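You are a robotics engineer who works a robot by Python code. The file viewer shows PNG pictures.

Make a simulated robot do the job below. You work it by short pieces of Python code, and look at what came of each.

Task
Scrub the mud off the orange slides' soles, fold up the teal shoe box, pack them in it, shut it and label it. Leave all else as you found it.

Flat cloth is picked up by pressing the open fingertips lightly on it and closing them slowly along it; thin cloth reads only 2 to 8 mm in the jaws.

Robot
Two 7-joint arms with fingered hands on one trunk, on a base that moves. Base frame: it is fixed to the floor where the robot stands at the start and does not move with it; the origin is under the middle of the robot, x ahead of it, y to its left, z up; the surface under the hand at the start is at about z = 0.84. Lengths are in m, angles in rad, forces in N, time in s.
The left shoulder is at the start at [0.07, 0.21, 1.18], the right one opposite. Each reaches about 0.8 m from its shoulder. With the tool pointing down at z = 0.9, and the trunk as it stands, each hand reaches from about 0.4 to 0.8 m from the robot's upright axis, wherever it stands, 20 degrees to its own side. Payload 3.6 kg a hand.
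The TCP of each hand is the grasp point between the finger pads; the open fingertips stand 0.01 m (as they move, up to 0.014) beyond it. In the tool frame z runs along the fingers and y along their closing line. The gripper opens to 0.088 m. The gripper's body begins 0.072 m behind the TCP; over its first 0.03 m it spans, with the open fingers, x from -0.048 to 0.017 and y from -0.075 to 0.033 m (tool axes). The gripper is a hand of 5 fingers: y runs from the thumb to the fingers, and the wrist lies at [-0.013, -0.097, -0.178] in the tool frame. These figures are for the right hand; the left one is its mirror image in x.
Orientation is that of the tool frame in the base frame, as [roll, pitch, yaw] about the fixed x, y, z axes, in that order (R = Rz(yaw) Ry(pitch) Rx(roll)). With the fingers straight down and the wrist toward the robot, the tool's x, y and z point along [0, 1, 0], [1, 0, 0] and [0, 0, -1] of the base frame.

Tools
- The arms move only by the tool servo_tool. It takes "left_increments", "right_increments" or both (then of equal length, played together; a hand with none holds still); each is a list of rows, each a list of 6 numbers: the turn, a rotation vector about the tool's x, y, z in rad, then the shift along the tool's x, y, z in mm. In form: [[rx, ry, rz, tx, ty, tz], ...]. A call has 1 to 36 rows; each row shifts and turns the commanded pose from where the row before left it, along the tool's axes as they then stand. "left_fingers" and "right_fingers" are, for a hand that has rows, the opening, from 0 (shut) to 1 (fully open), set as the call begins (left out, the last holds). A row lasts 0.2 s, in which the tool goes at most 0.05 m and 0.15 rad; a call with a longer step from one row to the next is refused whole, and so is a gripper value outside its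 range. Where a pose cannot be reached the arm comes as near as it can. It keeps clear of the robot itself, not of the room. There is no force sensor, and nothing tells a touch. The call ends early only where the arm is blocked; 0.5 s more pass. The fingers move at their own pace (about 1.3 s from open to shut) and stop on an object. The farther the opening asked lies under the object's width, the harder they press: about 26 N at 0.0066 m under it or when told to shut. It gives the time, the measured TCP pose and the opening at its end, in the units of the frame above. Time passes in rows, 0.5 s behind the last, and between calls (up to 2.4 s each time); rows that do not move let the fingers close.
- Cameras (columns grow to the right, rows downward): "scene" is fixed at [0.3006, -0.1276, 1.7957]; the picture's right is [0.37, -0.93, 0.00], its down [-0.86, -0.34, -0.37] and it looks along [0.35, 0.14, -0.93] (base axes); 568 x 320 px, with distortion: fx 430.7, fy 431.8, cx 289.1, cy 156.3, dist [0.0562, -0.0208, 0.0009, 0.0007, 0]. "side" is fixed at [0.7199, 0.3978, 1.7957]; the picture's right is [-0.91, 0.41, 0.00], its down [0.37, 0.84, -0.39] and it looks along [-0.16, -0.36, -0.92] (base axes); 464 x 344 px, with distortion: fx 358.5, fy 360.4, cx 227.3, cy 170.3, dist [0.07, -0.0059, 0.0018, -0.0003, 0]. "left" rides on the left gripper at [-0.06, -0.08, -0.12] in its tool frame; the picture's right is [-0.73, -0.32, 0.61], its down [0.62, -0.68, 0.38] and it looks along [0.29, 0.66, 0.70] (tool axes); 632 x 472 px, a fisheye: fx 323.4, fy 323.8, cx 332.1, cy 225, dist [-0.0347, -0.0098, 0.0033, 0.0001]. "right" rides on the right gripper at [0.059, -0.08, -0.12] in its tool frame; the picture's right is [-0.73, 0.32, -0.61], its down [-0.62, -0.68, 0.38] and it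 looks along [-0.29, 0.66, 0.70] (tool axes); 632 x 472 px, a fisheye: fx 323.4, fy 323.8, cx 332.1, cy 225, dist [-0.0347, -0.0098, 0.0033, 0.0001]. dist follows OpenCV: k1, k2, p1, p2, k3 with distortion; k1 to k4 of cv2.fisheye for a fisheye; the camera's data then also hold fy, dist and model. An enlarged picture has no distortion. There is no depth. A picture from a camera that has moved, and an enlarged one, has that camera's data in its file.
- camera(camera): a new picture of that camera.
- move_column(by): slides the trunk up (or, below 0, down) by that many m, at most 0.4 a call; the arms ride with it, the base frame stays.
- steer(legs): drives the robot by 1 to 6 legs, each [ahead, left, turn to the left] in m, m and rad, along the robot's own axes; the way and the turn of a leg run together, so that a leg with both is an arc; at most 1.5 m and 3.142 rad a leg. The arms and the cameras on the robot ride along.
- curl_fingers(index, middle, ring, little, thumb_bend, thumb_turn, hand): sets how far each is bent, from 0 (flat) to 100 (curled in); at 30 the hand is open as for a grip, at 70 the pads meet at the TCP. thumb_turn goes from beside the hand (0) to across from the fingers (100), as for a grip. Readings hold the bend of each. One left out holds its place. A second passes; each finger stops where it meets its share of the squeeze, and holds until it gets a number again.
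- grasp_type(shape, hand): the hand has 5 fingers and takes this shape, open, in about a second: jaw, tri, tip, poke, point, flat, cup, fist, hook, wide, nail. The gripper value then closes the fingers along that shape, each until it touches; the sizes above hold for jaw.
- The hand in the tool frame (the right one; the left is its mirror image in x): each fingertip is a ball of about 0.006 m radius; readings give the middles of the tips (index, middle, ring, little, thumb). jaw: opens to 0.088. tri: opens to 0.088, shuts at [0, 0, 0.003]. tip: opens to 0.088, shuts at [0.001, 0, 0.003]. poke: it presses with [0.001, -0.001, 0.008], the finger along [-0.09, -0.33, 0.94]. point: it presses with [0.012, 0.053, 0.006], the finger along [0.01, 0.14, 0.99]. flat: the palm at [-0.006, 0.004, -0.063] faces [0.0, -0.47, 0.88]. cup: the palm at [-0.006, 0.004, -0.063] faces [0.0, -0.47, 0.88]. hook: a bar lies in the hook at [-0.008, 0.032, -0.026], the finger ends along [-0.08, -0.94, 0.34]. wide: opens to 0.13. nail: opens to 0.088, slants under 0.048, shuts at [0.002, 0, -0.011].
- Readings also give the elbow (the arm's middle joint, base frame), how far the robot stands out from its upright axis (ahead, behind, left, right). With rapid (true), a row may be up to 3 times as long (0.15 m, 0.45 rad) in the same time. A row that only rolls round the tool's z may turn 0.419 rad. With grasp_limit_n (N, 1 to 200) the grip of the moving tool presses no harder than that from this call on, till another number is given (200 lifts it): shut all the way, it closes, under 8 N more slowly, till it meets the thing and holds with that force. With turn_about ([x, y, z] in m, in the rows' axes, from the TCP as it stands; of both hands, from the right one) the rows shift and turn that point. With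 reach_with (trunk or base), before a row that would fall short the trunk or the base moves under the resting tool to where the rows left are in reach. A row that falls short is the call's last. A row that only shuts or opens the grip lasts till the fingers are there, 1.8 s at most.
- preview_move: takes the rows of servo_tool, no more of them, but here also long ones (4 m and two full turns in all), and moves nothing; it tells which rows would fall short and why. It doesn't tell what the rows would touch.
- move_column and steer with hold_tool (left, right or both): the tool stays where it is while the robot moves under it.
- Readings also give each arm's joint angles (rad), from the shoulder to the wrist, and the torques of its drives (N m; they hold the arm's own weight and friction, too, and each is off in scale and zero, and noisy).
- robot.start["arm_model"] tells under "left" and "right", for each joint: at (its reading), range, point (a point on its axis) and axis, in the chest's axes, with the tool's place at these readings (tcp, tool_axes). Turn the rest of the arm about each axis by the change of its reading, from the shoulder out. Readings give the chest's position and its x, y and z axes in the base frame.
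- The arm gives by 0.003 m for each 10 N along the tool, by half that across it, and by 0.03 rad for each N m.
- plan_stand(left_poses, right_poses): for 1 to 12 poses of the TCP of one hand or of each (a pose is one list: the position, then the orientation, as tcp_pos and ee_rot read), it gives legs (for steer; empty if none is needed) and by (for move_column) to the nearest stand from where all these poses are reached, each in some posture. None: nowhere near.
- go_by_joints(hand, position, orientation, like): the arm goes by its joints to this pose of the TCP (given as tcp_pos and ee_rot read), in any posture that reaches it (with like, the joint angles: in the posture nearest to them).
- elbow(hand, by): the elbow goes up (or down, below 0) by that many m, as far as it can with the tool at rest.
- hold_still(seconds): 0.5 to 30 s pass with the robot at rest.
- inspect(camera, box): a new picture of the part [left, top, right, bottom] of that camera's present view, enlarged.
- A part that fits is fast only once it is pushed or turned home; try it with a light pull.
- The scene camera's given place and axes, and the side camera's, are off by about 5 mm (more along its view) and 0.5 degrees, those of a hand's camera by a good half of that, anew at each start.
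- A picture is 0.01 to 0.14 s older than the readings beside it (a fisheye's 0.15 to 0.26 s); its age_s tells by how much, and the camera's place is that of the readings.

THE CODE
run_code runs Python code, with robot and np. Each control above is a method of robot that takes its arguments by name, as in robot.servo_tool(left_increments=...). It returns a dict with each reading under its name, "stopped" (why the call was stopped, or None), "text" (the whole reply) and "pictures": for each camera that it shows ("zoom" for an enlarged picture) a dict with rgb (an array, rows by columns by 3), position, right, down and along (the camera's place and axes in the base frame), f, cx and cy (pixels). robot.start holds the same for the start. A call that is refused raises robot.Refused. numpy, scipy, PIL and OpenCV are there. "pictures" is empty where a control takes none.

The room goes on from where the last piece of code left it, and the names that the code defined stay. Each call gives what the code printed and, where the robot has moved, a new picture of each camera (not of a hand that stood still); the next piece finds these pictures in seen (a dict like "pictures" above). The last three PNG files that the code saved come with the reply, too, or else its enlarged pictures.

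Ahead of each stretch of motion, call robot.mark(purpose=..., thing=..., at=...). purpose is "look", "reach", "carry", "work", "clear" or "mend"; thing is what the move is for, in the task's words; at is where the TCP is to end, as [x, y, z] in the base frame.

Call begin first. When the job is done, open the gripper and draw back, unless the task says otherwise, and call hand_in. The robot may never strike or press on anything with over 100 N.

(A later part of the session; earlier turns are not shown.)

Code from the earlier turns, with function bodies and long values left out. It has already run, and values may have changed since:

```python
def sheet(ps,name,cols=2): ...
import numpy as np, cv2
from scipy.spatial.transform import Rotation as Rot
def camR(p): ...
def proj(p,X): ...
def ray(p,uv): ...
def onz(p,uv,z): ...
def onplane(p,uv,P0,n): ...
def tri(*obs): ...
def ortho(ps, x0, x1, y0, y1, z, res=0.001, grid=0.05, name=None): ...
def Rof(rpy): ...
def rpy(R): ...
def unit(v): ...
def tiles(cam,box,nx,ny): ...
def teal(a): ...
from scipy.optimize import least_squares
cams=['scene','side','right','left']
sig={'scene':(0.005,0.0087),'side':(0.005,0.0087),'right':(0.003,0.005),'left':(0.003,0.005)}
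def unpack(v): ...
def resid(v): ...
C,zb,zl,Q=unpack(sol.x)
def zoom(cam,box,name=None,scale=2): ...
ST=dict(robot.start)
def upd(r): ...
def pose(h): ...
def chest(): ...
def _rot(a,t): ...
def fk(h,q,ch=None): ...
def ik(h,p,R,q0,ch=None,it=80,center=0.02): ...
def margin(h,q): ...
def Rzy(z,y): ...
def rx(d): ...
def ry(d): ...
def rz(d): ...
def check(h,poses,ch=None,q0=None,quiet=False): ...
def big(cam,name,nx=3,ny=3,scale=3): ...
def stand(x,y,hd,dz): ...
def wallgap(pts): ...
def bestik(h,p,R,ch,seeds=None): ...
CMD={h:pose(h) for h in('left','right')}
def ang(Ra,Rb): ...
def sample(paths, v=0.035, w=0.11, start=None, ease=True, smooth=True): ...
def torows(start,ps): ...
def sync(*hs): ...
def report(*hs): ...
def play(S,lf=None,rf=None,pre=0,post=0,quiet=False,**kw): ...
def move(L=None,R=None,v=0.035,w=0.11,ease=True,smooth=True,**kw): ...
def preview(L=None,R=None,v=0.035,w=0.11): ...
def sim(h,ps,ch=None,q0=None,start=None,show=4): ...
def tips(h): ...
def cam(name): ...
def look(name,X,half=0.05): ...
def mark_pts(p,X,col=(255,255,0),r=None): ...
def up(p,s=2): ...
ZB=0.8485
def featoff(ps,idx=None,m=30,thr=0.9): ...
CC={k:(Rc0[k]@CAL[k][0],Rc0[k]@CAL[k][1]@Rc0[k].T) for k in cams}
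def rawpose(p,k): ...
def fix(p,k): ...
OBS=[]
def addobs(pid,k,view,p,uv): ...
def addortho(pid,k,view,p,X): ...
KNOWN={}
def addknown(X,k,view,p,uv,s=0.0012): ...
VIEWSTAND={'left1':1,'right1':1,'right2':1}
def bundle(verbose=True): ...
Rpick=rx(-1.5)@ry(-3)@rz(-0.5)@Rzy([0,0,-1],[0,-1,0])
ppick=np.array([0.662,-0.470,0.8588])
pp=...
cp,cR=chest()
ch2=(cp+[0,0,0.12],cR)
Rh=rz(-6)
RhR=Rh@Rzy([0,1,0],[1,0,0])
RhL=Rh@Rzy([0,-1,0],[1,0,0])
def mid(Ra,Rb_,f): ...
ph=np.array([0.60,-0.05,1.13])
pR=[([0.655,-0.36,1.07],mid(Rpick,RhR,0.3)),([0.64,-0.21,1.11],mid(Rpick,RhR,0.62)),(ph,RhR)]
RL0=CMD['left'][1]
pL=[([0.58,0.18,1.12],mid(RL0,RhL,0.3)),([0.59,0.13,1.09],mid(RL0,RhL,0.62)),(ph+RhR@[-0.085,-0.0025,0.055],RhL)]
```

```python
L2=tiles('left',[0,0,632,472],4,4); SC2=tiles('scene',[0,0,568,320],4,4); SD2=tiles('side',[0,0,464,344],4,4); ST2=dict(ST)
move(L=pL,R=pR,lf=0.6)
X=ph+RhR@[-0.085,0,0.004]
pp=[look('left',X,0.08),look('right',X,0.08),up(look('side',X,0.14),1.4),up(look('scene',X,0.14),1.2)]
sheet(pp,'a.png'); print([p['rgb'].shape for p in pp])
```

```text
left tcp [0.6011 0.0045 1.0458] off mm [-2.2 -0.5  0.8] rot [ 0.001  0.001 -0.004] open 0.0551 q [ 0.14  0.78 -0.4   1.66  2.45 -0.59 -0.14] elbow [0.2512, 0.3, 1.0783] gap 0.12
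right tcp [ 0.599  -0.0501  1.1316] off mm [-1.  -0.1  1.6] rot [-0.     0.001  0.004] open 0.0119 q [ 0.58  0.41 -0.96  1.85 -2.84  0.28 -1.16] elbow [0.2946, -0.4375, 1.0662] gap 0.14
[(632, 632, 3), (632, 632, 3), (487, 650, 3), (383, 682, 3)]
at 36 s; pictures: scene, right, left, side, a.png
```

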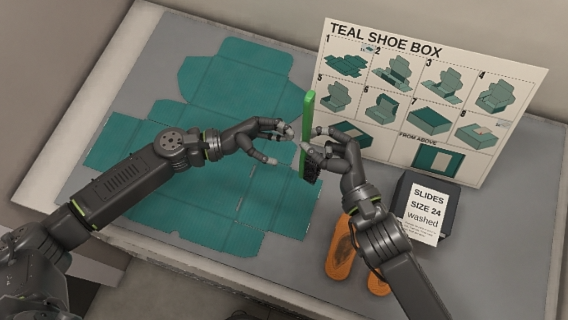

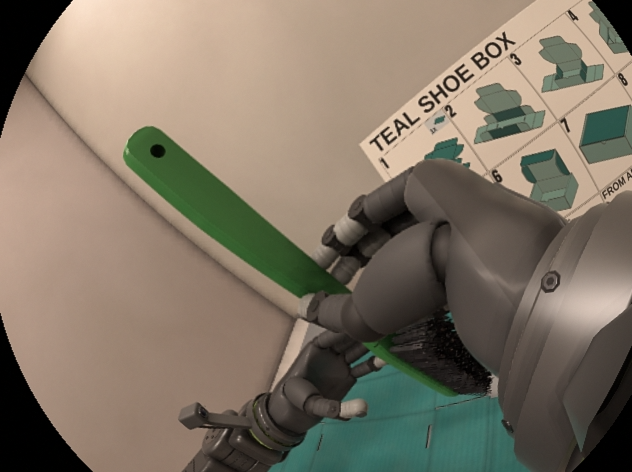

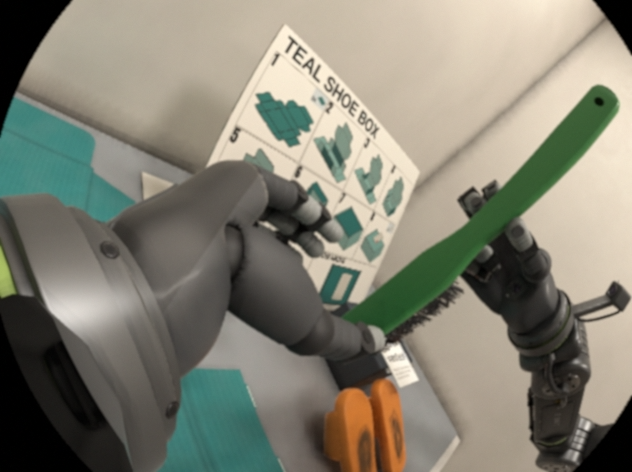

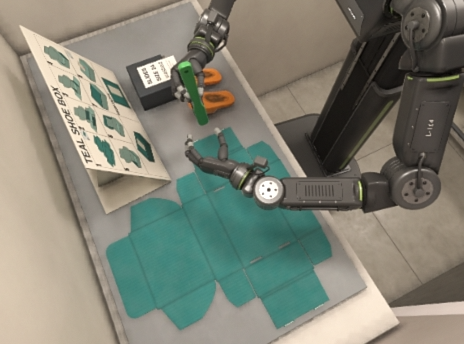

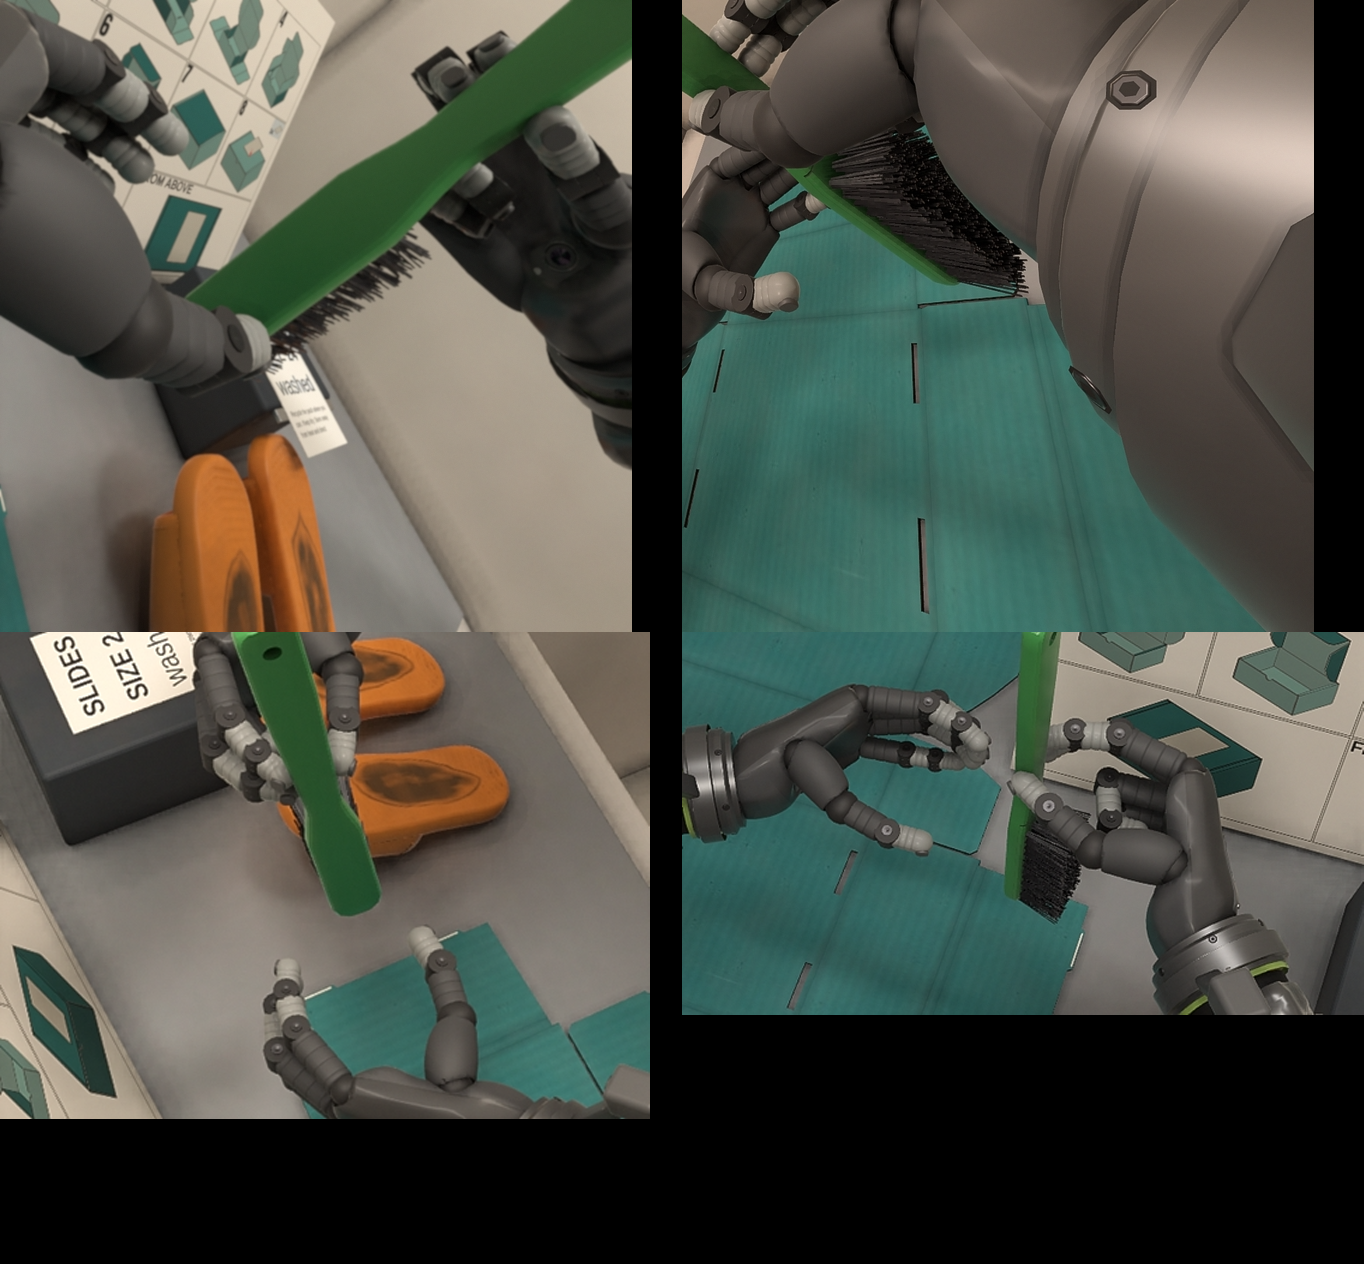

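```python
X=np.array([0.60,-0.035,1.07])
allt=np.vstack([tips('left'),tips('right')])
pa=[up(look('scene',X+[0,0.0,0.0],0.075),2),up(look('side',X,0.085),2)]
sheet([mark_pts(p,allt) for p in pa],'a.png',cols=1); print([p['rgb'].shape for p in pa]); print(allt)
pb=[up(look('scene',[0.6,-0.045,1.22],0.05),1),up(look('side',[0.6,-0.045,1.22],0.05),1),look('left',[0.6,-0.045,1.22],0.04),look('right',[0.6,-0.045,1.22],0.04)]
sheet(pb,'b.png')
```

```text
[(638, 1136, 3), (696, 928, 3)]
[[ 0.6328 -0.0028  1.0511]
 [ 0.6322 -0.0012  1.0364]
 [ 0.6333  0.001   1.0227]
 [ 0.6349  0.0106  1.0101]
 [ 0.5685  0.0055  1.0448]
 [ 0.61   -0.0482  1.1362]
 [ 0.6075 -0.0489  1.1231]
 [ 0.5904 -0.1051  1.1106]
 [ 0.5879 -0.1081  1.1006]
 [ 0.5831 -0.0453  1.1344]]
at 36 s; pictures: a.png, b.png
```

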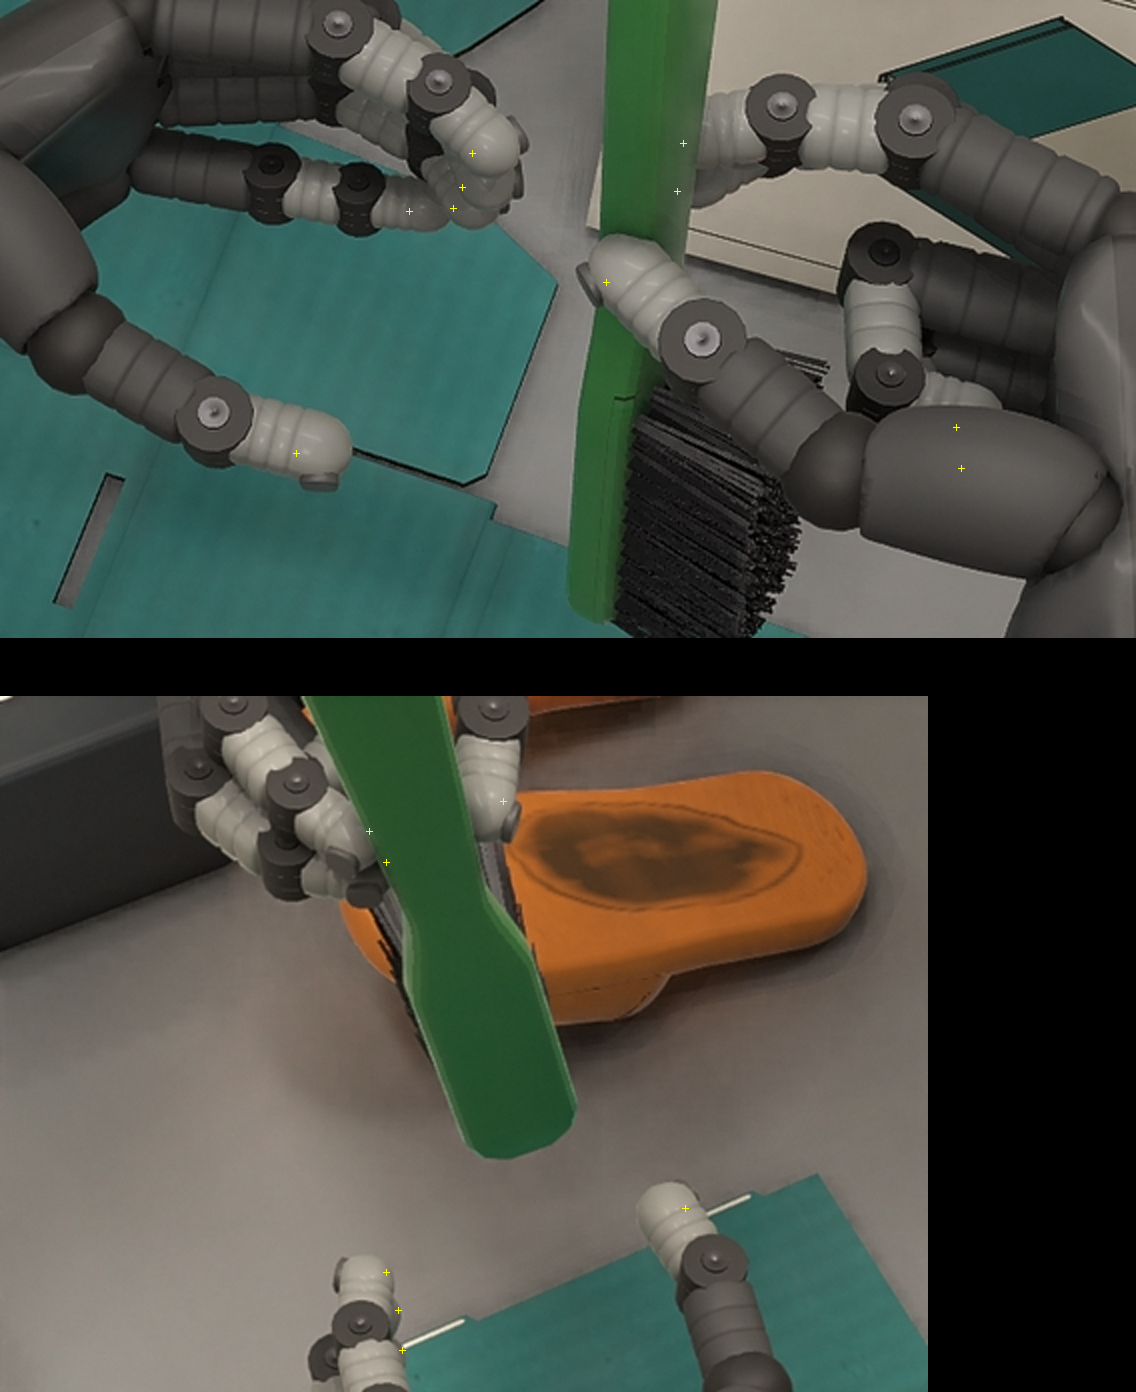

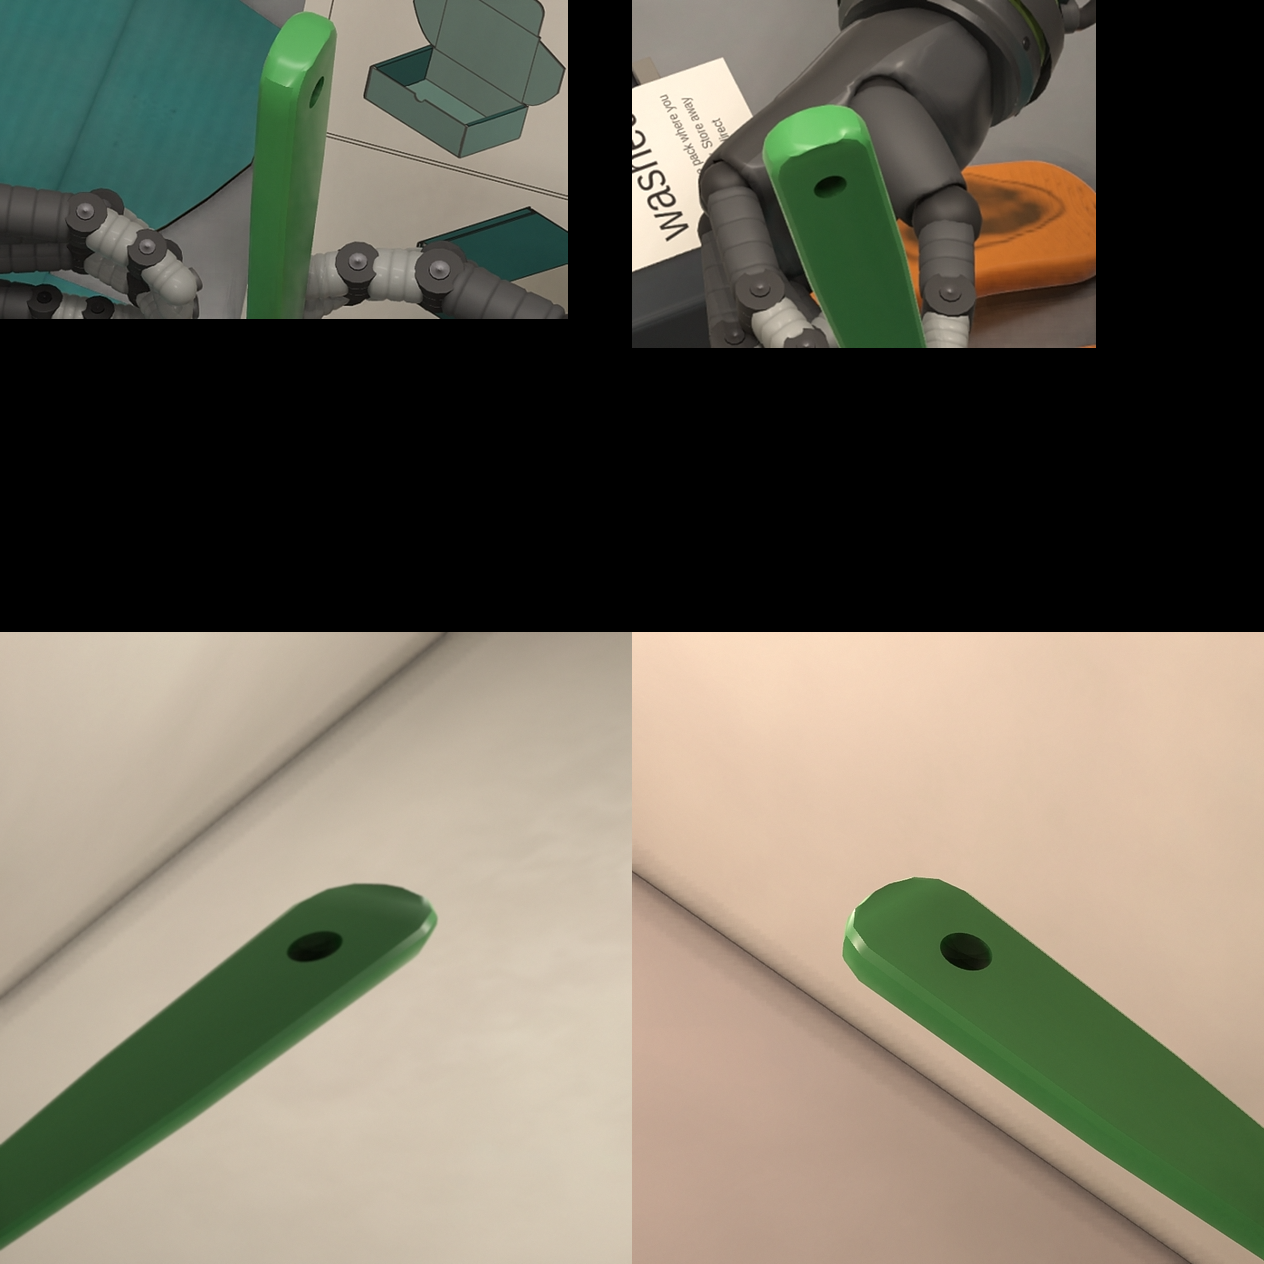

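```python
VIEWSTAND.update({'left2':1,'left4':1,'right4':1})
tl,tr=tips('left'),tips('right')
for X_,v_,u1,u2 in[(tl[0],'left4',(490,143),(367,585)),(tl[4],'left4',(322,443),(667,516)),(tr[4],'right4',(620,265),(489,116)),(tr[0],'right4',None,(355,149))]:
    if u1: addknown(X_,'scene',v_,pa[0],u1)
    addknown(X_,'side',v_,pa[1],u2)
for j,(u1,u2) in enumerate([((438,82),(361,627)),((213,412),(714,563)),((702,339),(493,13)),((782,104),(295,87)),((914,118),(233,9))]):
    addobs(('j',j),'scene','scene0',pa[0],u1); addobs(('j',j),'side','side0',pa[1],u2)
addobs(('h',1),'side','side0',pb[1],(830-632,186)); addobs(('h',1),'left','left4',pb[2],(314.5,946.5-632))
addobs(('h',2),'scene','scene0',pb[0],(317.5,92)); addobs(('h',2),'right','right4',pb[3],(965.5-632,951.5-632))
f=featoff(L2); o,Cw=rawpose(L2[0],'left'); print(np.round(f*[1,1,1,1e3,1e3,1],1))
for ff in f:
    i=int(ff[0]); OBS.append((('b',i),'left','left2',o,Cw,camR(L2[0])@unit(np.array([Q[i,0]+ff[3],Q[i,1]+ff[4],ZB])-L2[0]['position'])))
OBS=[o for o in OBS if o[0]!=('c',1)]
import inspect as _i
def bundle(zprior=(0.854,0.0012)):
    pids=sorted({o[0] for o in OBS if o[0][0]!='k'}); views=sorted({o[2] for o in OBS if o[1] in('left','right')}|{v[2] for v in KNOWN.values()}); stands=sorted(set(VIEWSTAND.values()))
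    X0=[]
    for pid in pids:
        A=np.zeros((3,3)); b=np.zeros(3)
        for o in OBS:
            if o[0]==pid: d=o[4]@o[5]; M=np.eye(3)-np.outer(d,d); A+=M; b+=M@o[3]
        if pid[0]=='b': A[2,2]+=1; b[2]+=0.852
        X0.append(np.linalg.solve(A,b))
    nv=len(views); ns=len(stands); i0=25; i1=i0+6*nv; i2=i1+3*ns
    ci=np.array([cams.index(o[1]) for o in OBS]); O_=np.array([o[3] for o in OBS]); Cw=np.array([o[4] for o in OBS]); D_=np.array([o[5] for o in OBS])
    vi=np.array([views.index(o[2]) if o[2] in views else nv for o in OBS]); sti=np.array([stands.index(VIEWSTAND[v]) if v in VIEWSTAND else ns for v in views]+[ns])
    kn=np.array([o[0][0]=='k' for o in OBS]); pi_=np.array([0 if k else pids.index(o[0]) for o,k in zip(OBS,kn)])
    KP=np.array([KNOWN[o[0]][0] if k else np.zeros(3) for o,k in zip(OBS,kn)]); kv=np.array([views.index(KNOWN[o[0]][2]) if k else nv for o,k in zip(OBS,kn)]); s_=np.where(kn,0.001,0.0005)
    isb=np.array([p[0]=='b' for p in pids]); rng0=np.linalg.norm(np.where(kn[:,None],KP,np.array(X0)[pi_])-O_,axis=1)
    def res_(v):
        Cs=v[:24].reshape(4,6); V=np.vstack([v[i0:i1].reshape(nv,6),np.zeros(6)]); B=np.vstack([v[i1:i2].reshape(ns,3),np.zeros(3)]); X=v[i2:].reshape(-1,3)
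        oo=O_+np.einsum('nij,nj->ni',Cw,Cs[ci,:3])+V[vi,:3]
        dd=Rot.from_rotvec(V[vi,3:]).apply(np.einsum('nij,nj->ni',Cw,Rot.from_rotvec(Cs[ci,3:]).apply(D_)))
        b=B[sti[vi]]; Rb_=Rot.from_rotvec(b*[0,0,1]); oo=Rb_.apply(oo)+b*[1,1,0]; dd=Rb_.apply(dd)
        b=B[sti[kv]]; P=np.where(kn[:,None],Rot.from_rotvec(b*[0,0,1]).apply(KP+V[kv,:3])+b*[1,1,0],X[pi_])
        w=P-oo; e=np.cross(w,dd)*(rng0/np.linalg.norm(w,axis=1)/s_)[:,None]
        pr=[Cs[i,:3]/sig[k][0]*[1.3,1.3,0.7 if i<2 else 1.3] for i,k in enumerate(cams)]+[Cs[i,3:]/sig[k][1]*1.3 for i,k in enumerate(cams)]
        return np.concatenate([e.ravel(),(X[isb,2]-v[24])/0.0005,np.ravel(pr),(V[:-1]/[0.0008,0.0008,0.0008,0.0025,0.0025,0.0025]).ravel(),(B[:-1]/[0.002,0.002,0.003]).ravel(),[(v[24]-zprior[0])/zprior[1]]])
    v0=np.r_[np.zeros(24),0.852,np.zeros(6*nv+3*ns),np.ravel(X0)]
    s=least_squares(res_,v0,loss='soft_l1',f_scale=2,x_scale=0.001,max_nfev=60); v=s.x; Cs=v[:24].reshape(4,6)
    print(Cs); print('zb',v[24],np.sqrt(np.linalg.inv(s.jac.T@s.jac)[24,24]),'stands',v[i1:i2]); print(views,v[i0:i1].reshape(nv,6))
    print([(o[0],o[2],round(float(np.linalg.norm(s.fun[3*j:3*j+3])),1)) for j,o in enumerate(OBS) if np.linalg.norm(s.fun[3*j:3*j+3])>1.8])
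    return {k:(Cs[i,:3],Rot.from_rotvec(Cs[i,3:]).as_matrix()) for i,k in enumerate(cams)},v[24],dict(zip(pids,v[i2:].reshape(-1,3)))
bundle((0.85,0.05)); CCn,zb,XP=bundle()
print({k:v for k,v in XP.items() if k[0]!='b' or k[1]<5})
```

```text
[[  1.    0.5   0.3   0.5   3.5   1. ]
 [  2.    0.6   0.1   0.5   3.5   1. ]
 [  3.    0.5   0.1   1.    3.5   1. ]
 [  4.    0.4   0.2   0.5   3.5   1. ]
 [  5.    0.6   0.5   1.    4.5   1. ]
 [  6.    0.5   0.4   0.5   4.5   1. ]
 [  7.    0.6  -0.1   1.5   3.5   1. ]
 [  8.    0.5  -0.1   1.    3.5   1. ]
 [  9.    0.8   0.4   9.  -12.5   1. ]
 [ 10.    0.8   0.    2.    4.    1. ]
 [ 12.    0.9   0.1   2.    4.    1. ]
 [ 13.    0.7   0.3   1.    4.5   1. ]
 [ 14.    0.7   0.1   1.5   3.5   1. ]
 [ 15.    0.9   0.3   1.5   4.    1. ]
 [ 16.    0.9   0.1   1.5   4.    1. ]
 [ 18.    0.7   0.    1.5   3.5   1. ]
 [ 19.    0.4  -0.   -2.5  10.5   0.9]
 [ 21.    0.6  -0.    1.    3.5   1. ]
 [ 22.    0.5  -0.    0.5   3.    1. ]]
[[-0.0039 -0.0008  0.0015  0.007   0.007  -0.0068]
 [ 0.0036 -0.0018  0.0039 -0.0042  0.0015  0.002 ]
 [-0.0002 -0.0004 -0.0063  0.0017 -0.0006  0.0009]
 [-0.0036  0.0004 -0.005  -0.0002  0.002   0.0002]]
zb 0.8553034337855928 0.0011185721051881915 stands [-0.0001 -0.      0.0012]
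['left0', 'left1', 'left2', 'left4', 'right0', 'right1', 'right2', 'right3', 'right4'] [[ 0.0003  0.0001  0.0006  0.0007  0.0002 -0.0014]
 [-0.0009  0.0006  0.0007  0.0005  0.0039 -0.0005]
 [-0.0002 -0.002  -0.0007 -0.0017  0.0023 -0.0028]
 [ 0.0012 -0.0001 -0.0002  0.0009  0.0061  0.0132]
 [-0.0001 -0.0003 -0.0013 -0.0009 -0.0009  0.0009]
 [-0.0012  0.0008  0.0001  0.0005  0.0028  0.0015]
 [-0.      0.     -0.0002 -0.0002  0.0007 -0.0004]
 [ 0.0007 -0.0002  0.0001  0.0025 -0.0004 -0.0013]
 [ 0.0003  0.0002  0.0006  0.0017  0.0001 -0.0057]]
[(('b', 19), 'side0', 1.8), (('k', 2), 'scene0', 3.2), (('k', 3), 'side0', 2.5), (('k', 11), 'right3', 2.2), (('k', 12), 'right3', 1.8), (('k', 16), 'side0', 2.3), (('k', 17), 'scene0', 1.9), (('k', 19), 'side0', 1.9), (('h', 1), 'side0', 3.1), (('h', 1), 'left4', 3.3), (('h', 2), 'scene0', 2.6), (('h', 2), 'right4', 4.4), (('b', 9), 'left2', 34.7), (('b', 19), 'left2', 12.5)]
[[-0.0038 -0.0008  0.0014  0.0069  0.0071 -0.0066]
 [ 0.0035 -0.0018  0.0036 -0.0044  0.0014  0.0023]
 [-0.0002 -0.0004 -0.006   0.0016 -0.0005  0.001 ]
 [-0.0036  0.0005 -0.0048 -0.0001  0.0021  0.0004]]
zb 0.8547119100185923 0.0008407604597100564 stands [ 0.     -0.0001  0.0012]
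['left0', 'left1', 'left2', 'left4', 'right0', 'right1', 'right2', 'right3', 'right4'] [[ 0.0003  0.0002  0.0006  0.0007  0.0002 -0.0014]
 [-0.0009  0.0006  0.0006  0.0005  0.0039 -0.0005]
 [-0.0002 -0.002  -0.0007 -0.0017  0.0023 -0.0029]
 [ 0.0013 -0.0001 -0.0003  0.0009  0.0061  0.0132]
 [-0.0001 -0.0003 -0.0013 -0.0009 -0.0009  0.0009]
 [-0.0012  0.0008  0.0001  0.0005  0.0029  0.0015]
 [ 0.      0.     -0.0002 -0.0003  0.0006 -0.0004]
 [ 0.0007 -0.0002  0.0001  0.0024 -0.0004 -0.0013]
 [ 0.0003  0.0002  0.0005  0.0017  0.0001 -0.0057]]
[(('b', 19), 'side0', 1.8), (('k', 2), 'scene0', 3.2), (('k', 3), 'side0', 2.7), (('k', 11), 'right3', 2.2), (('k', 12), 'right3', 1.9), (('k', 16), 'side0', 2.2), (('k', 17), 'scene0', 1.8), (('k', 19), 'side0', 1.8), (('h', 1), 'side0', 3.1), (('h', 1), 'left4', 3.3), (('h', 2), 'scene0', 2.6), (('h', 2), 'right4', 4.5), (('b', 9), 'left2', 34.7), (('b', 19), 'left2', 12.5)]
{('b', 0): array([0.5871, 0.2904, 0.8547]), ('b', 1): array([0.5037, 0.287 , 0.8545]), ('b', 2): array([0.5962, 0.0764, 0.8547]), ('b', 3): array([0.5133, 0.073 , 0.8547]), ('b', 4): array([0.4024, 0.1749, 0.8546]), ('c', 0): array([ 0.7472, -0.416 ,  0.862 ]), ('h', 0): array([ 0.7698, -0.4739,  0.8634]), ('h', 1): array([ 0.6061, -0.0357,  1.234 ]), ('h', 2): array([ 0.6054, -0.0433,  1.2396]), ('j', 0): array([0.6383, 0.0104, 1.0589]), ('j', 1): array([0.5651, 0.0239, 1.054 ]), ('j', 2): array([ 0.5737, -0.0603,  1.1425]), ('j', 3): array([ 0.6157, -0.058 ,  1.1453]), ('j', 4): array([ 0.6204, -0.0786,  1.147 ]), ('l', 23): array([ 0.6764, -0.2644,  0.9292]), ('l', 24): array([ 0.6776, -0.3407,  0.9294]), ('l', 25): array([ 0.5633, -0.3425,  0.9285]), ('l', 26): array([ 0.5621, -0.2661,  0.9284])}
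at 36 s; pictures: none, as the robot has not moved
```

```python
OBS=[o for o in OBS if not(o[0] in(('b',9),('b',19)) and o[2]=='left2')]
import io,contextlib
with contextlib.redirect_stdout(io.StringIO()): CCn,zb,XP=bundle()
for nm in('S0','D0','R0','L0','L1','R1','L2','SC2','SD2','U_sl','pa','pb'):
    ks={'S0':'scene','D0':'side','R0':'right','L0':'left','L1':'left','R1':'right','L2':'left','SC2':'scene','SD2':'side'}
    lst=globals()[nm]
    for i,p in enumerate(lst):
        k=ks.get(nm) or p.get('cam') or ['scene','side'][i]
        p['raw']=rawpose(p,k); p['cam']=k
CC.update(CCn); ZB=zb
for nm in('S0','D0','R0','L0','L1','R1','L2','SC2','SD2','U_sl','pa','pb'): globals()[nm]=[fix(p,p['cam']) for p in globals()[nm]]
print(ZB)
def boxpts(O,Rm,lo,hi):
    c=np.array([[x,y,z] for x in(lo[0],hi[0]) for y in(lo[1],hi[1]) for z in(lo[2],hi[2])]); return O+c@Rm.T
def draw_lines(p,segs,col=(255,255,0)):
    q=dict(p); im=p['rgb'].copy()
    for a,b in segs:
        u=proj(p,np.linspace(a,b,8))
        if np.abs(u).max()<1e4: cv2.polylines(im,[np.round(u*16).astype(np.int32)],False,col,1,cv2.LINE_AA,4)
    q['rgb']=im; return q
def boxsegs(O,Rm,lo,hi):
    c=boxpts(O,Rm,lo,hi); return [(c[i],c[j]) for i in range(8) for j in range(i+1,8) if bin(i^j).count('1')==1]
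H=np.array([0.6057,-0.0395,1.237])
# brush frame: x to the handle end, z from bristles to back
def bpose(v):
    Rm=RhR@Rot.from_rotvec(v[3:]).as_matrix(); return H+v[:3],Rm
def rs(v):
    O,Rm=bpose(v); f=lambda q:O+Rm@np.array(q); e=[]
    e+=list(proj(pa[1],f([-0.2335,0,0.005]))-(525,452))
    e+=list(proj(pa[0],f([-0.1455,-0.0115,-0.002]))-(624,398))
    e+=list((proj(pa[0],f([-0.230,-0.011,0]))-(590,618))*0.5)
    e+=list((proj(pb[1],f([0,0,0.005]))-(198,186))*2); e+=list((proj(pb[0],f([0,0,-0.005]))-(317.5,92))*2)
    e+=list(v[3:]*30)
    return e
s=least_squares(rs,np.zeros(6),x_scale=0.001); Ob,Rbr=bpose(s.x); print(s.x,np.round(s.fun,1),Ob,Rbr)
segs=boxsegs(Ob,Rbr,[-0.2345,-0.012,-0.005],[-0.146,0.012,0.005])+boxsegs(Ob,Rbr,[-0.229,-0.011,-0.031],[-0.152,0.011,-0.005])
pl=look('left',Ob+Rbr@[-0.18,0,0],0.06)
sheet([draw_lines(mark_pts(p,allt),segs) for p in pa+[pl]],'a.png',cols=2)
```

```text
0.8547983240418099
[ 0.0023  0.0012 -0.0005  0.0579 -0.0555  0.1113] [ 4.9 -1.4  0.3 -4.2  4.  -3.1 -1.8  0.3 -1.2  3.2  1.7 -1.7  3.3] [ 0.608  -0.0383  1.2365] [[ 0.1148  0.9924  0.0437]
 [ 0.0468 -0.0493  0.9977]
 [ 0.9923 -0.1125 -0.0521]]
at 36 s; pictures: none, as the robot has not moved
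```

View /workdir/runs/start0/a.png

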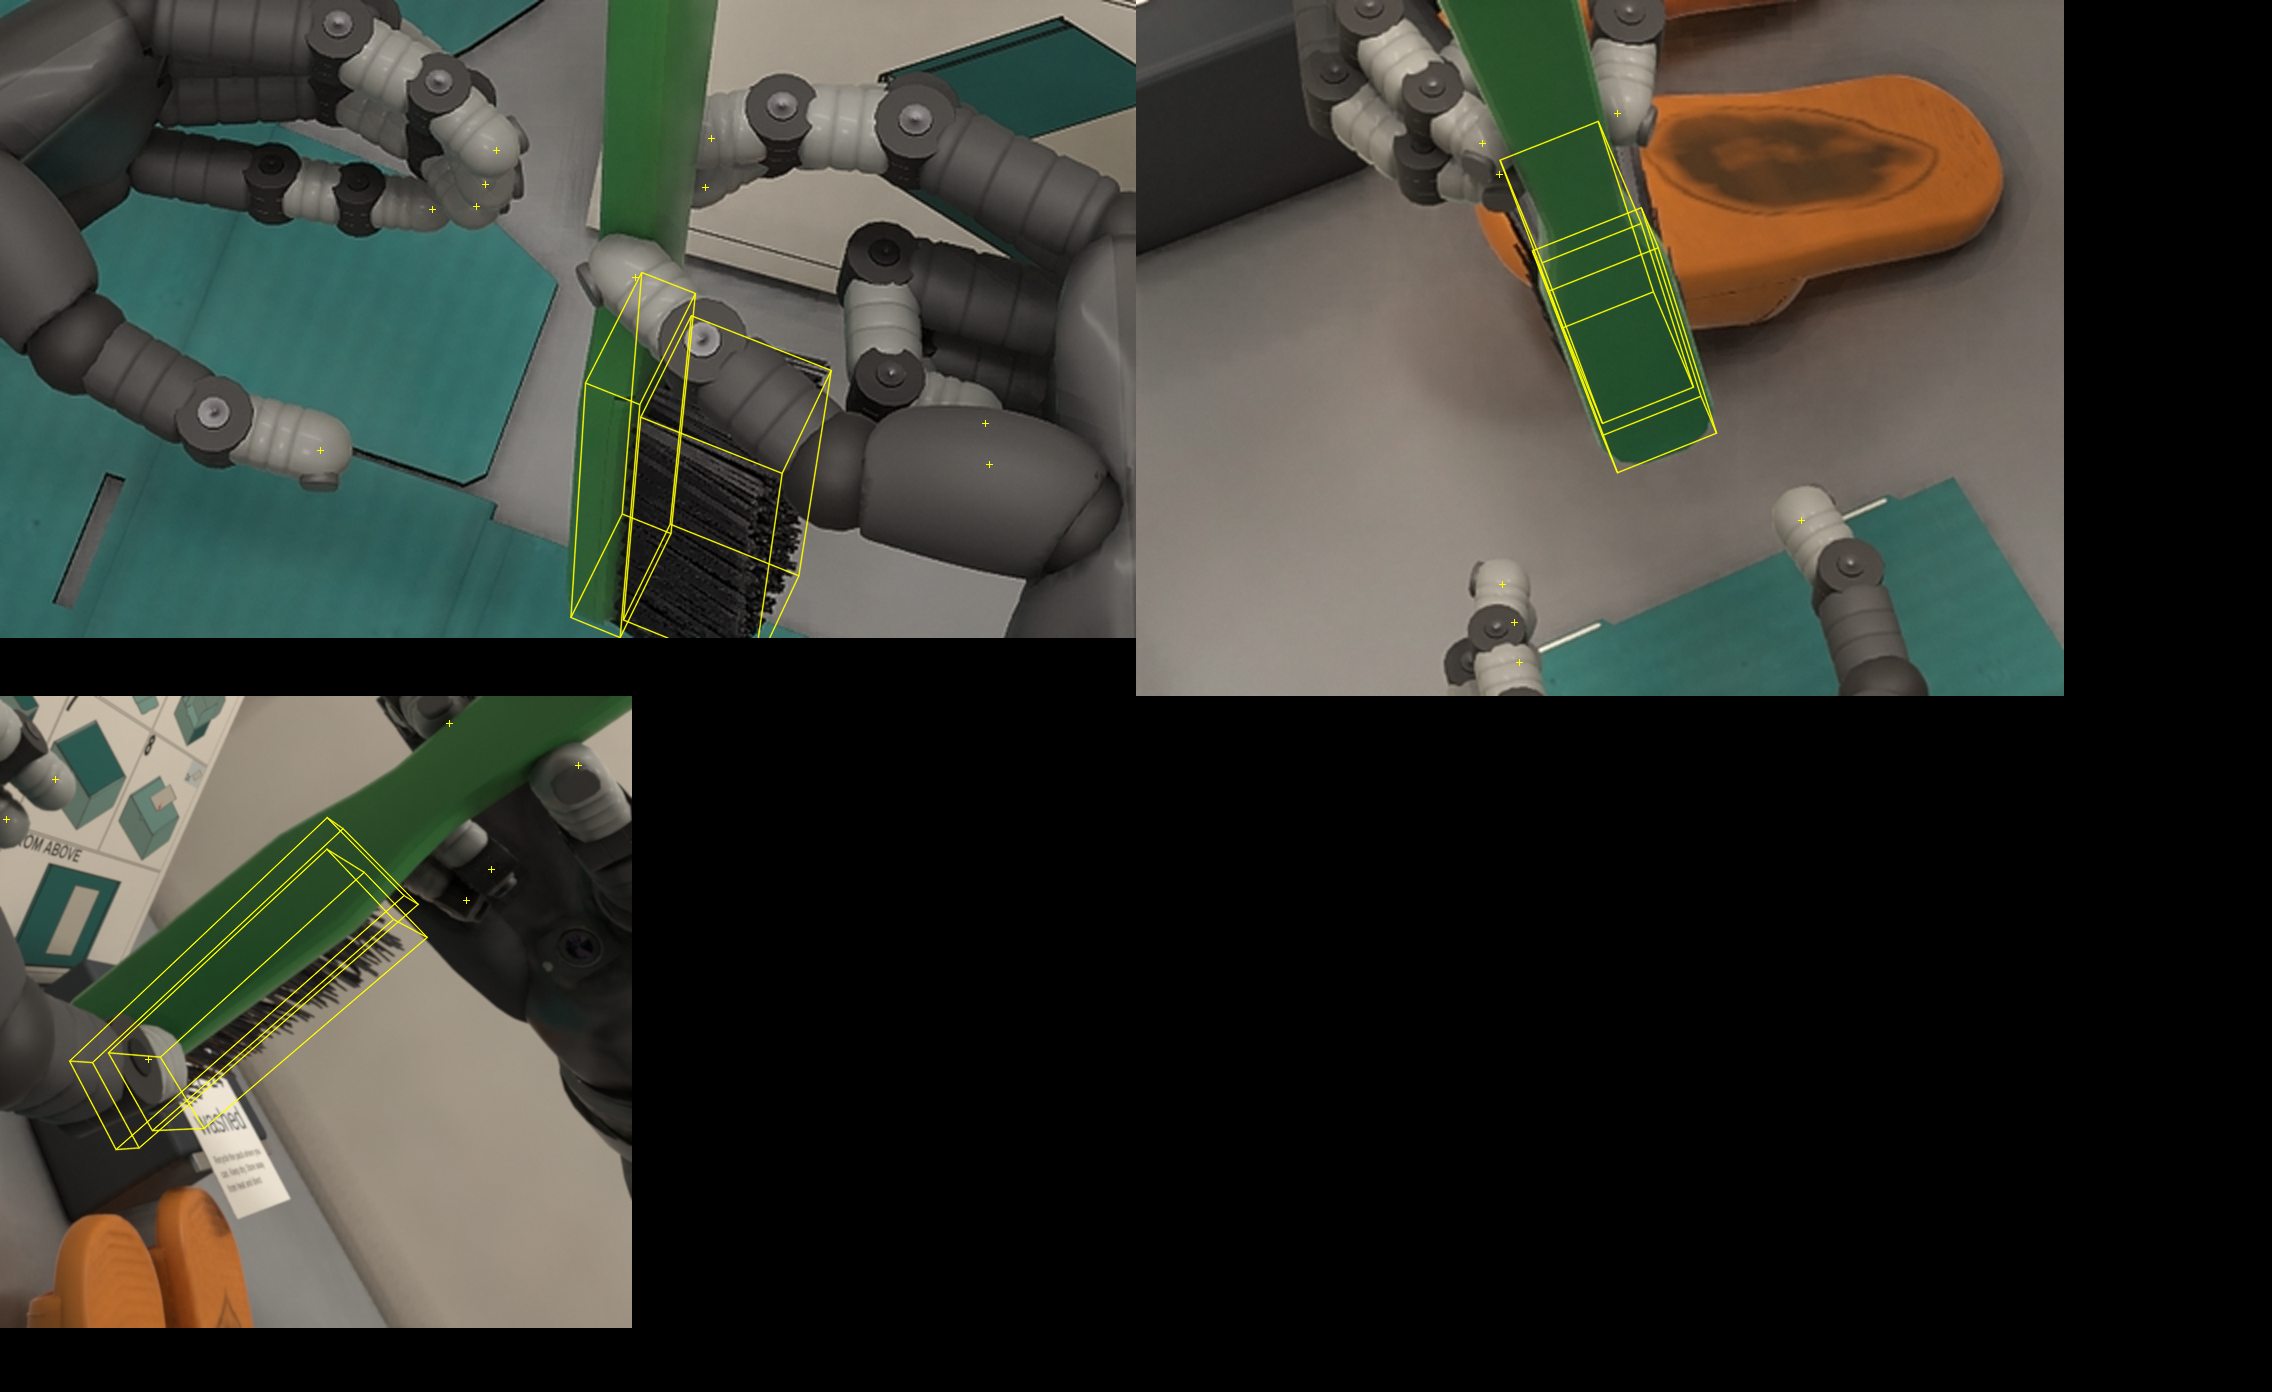

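```python
print('wide +X',tri((pl,(281,835-696)),(pa[1],(407,288))))
print('neck +X',tri((pl,(395,769-696)),(pa[1],(407,222))))
pc=[look('left',Ob+Rbr@[-0.15,0,0],0.04),look('right',Ob+Rbr@[-0.17,0,0],0.05),up(look('side',Ob+Rbr@[-0.18,0,0],0.04),1.8),up(look('scene',Ob+Rbr@[-0.18,0,0],0.05),1.6)]
sheet(pc,'a.png'); print([p['rgb'].shape for p in pc])
```

```text
wide +X (array([ 0.6054, -0.0459,  1.08  ]), array([0.0032, 0.0032]))
neck +X (array([ 0.6027, -0.0437,  1.1084]), array([0.0015, 0.0015]))
[(632, 632, 3), (632, 632, 3), (626, 835, 3), (510, 909, 3)]
at 36 s; pictures: a.png
```

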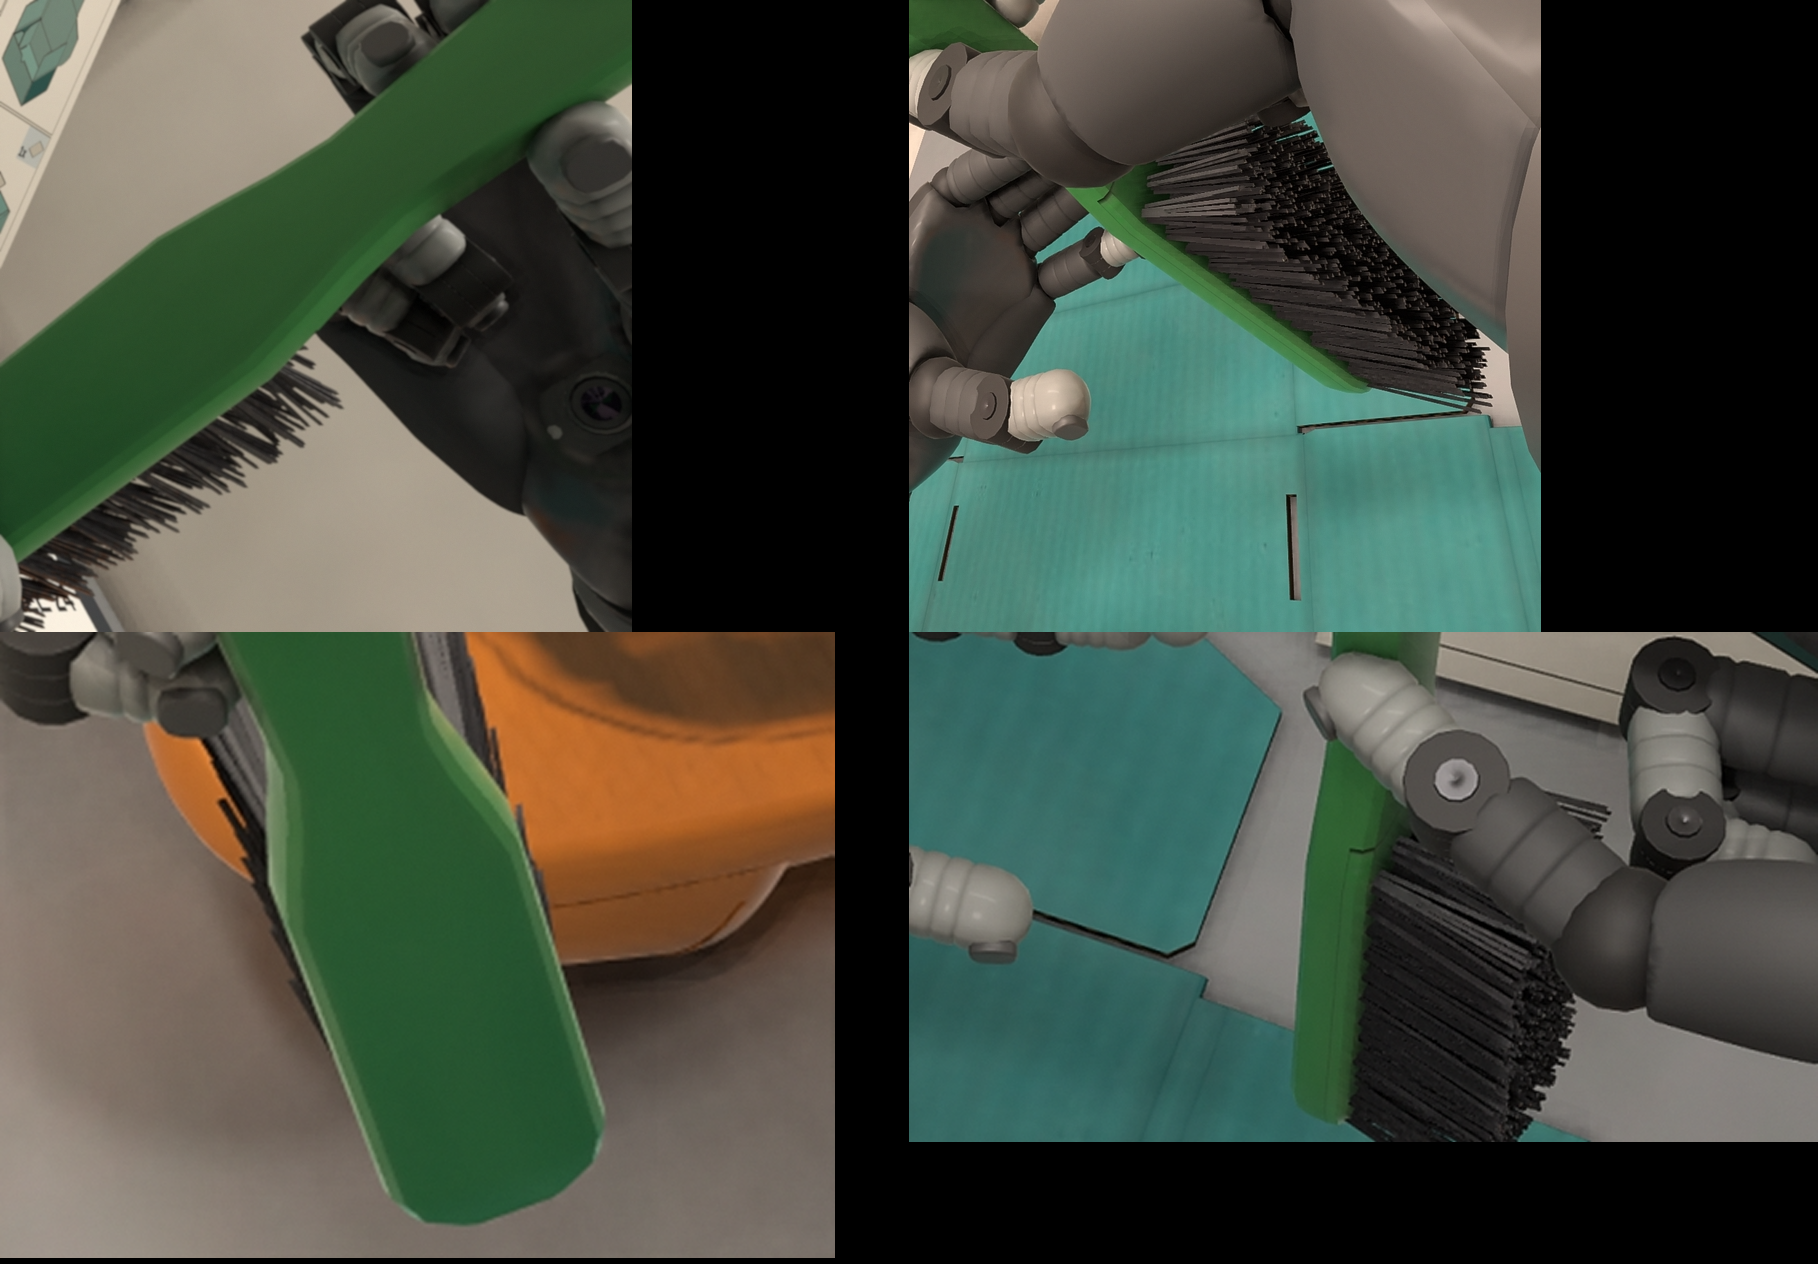

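```python
print('neckline',tri((pc[1],(189,203)),(pc[3],(443,220))))
print('wide+',tri((pc[0],(158,243)),(pc[2],(303,303))),'wide-',tri((pc[0],(258,360)),(pc[2],(519,223))),'nar+',tri((pc[0],(333,143)),(pc[2],(298,163))))
def linedist(p,uv,A,B):
    a,b=proj(p,A),proj(p,B); d=unit(b-a); w=np.array(uv)-a; return d[0]*w[1]-d[1]*w[0]
def rs(v):
    O,Rm=bpose(v[:6]); f=lambda q:O+Rm@np.array(q); e=[]; xw,xn,xl,xt,hw=v[6:]
    e+=list(proj(pc[2],f([xt,0,0.005]))-(510,580))
    e+=list(proj(pc[2],f([xw,hw,0.005]))-(303,303))+list(proj(pc[2],f([xw,-hw,0.005]))-(519,223))
    e+=list(proj(pc[2],f([xn,0.0065,0.005]))-(298,163))+list(proj(pc[2],f([xn,-0.0065,0.005]))-(430,106))
    e+=list(proj(pc[3],f([xl,-0.011,0]))-(443,220))+list(proj(pc[1],f([xl,-0.011,0]))-(189,203))
    e+=[linedist(pc[3],(427,470),f([-0.15,-0.0125,0]),f([-0.23,-0.0125,0])),linedist(pc[1],(420,365),f([-0.15,-0.0125,0]),f([-0.23,-0.0125,0]))]
    e+=list((proj(pc[0],f([xw,hw,0.005]))-(158,243))*0.5)+list((proj(pc[0],f([xn,0.0065,0.005]))-(333,143))*0.5)+[0.5*linedist(pc[0],(0,371),f([-0.15,hw,0.005]),f([-0.23,hw,0.005]))]
    e+=list((proj(pb[1],f([0,0,0.005]))-(198,186))*1.5); e+=list((proj(pb[0],f([0,0,-0.005]))-(317.5,92))*1.5)
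    e+=list(proj(pb[2],f([0,0,0.005]))-(314.5,314.5))+list(proj(pb[3],f([0,0,-0.005]))-(333.5,319.5))
    e+=list(v[3:6]*30)+[(xl+0.146)*3000,(xt+0.234)*3000]
    return e
s=least_squares(rs,np.r_[np.zeros(6),-0.156,-0.13,-0.146,-0.234,0.0105],x_scale=0.001); Ob,Rbr=bpose(s.x[:6]); print(s.x,np.round(s.fun,1),Ob,Rbr)
print('head centre',Ob+Rbr@[-0.19,0,0])
segs=boxsegs(Ob,Rbr,[-0.2345,-0.0125,-0.005],[-0.146,0.0125,0.005])+boxsegs(Ob,Rbr,[-0.229,-0.011,-0.031],[-0.152,0.011,-0.005])
sheet([draw_lines(mark_pts(p,allt),segs) for p in pc],'a.png',cols=2); cam('scene');
```

```text
neckline (array([ 0.5826, -0.0461,  1.0901]), array([0.0028, 0.0028]))
wide+ (array([ 0.6038, -0.04  ,  1.0795]), array([0.0018, 0.0018])) wide- (array([ 0.5798, -0.0385,  1.0816]), array([0.0021, 0.0021])) nar+ (array([ 0.6013, -0.0391,  1.1081]), array([0.0004, 0.0004]))
[-0.0004  0.0009  0.0001  0.1453 -0.0501  0.0894 -0.158  -0.1292 -0.1474 -0.2358  0.0126] [-15.5   0.2  -7.4  13.  -10.2  -8.4   9.2  -2.   -9.4   1.2   8.7 -10.1  -9.3  19.3   5.9 -46.4   4.3   6.3   3.6   5.2  13.2  16.2 -10.6  -3.9  13.1 -10.9
 -26.9  19.1  -8.2   4.4  -1.5   2.7  -4.2  -5.4] [ 0.6053 -0.0386  1.2371] [[ 0.0907  0.995  -0.0427]
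 [ 0.0471  0.0385  0.9981]
 [ 0.9948 -0.0925 -0.0434]]
head centre [ 0.5881 -0.0475  1.0481]
at 36 s; pictures: a.png
```

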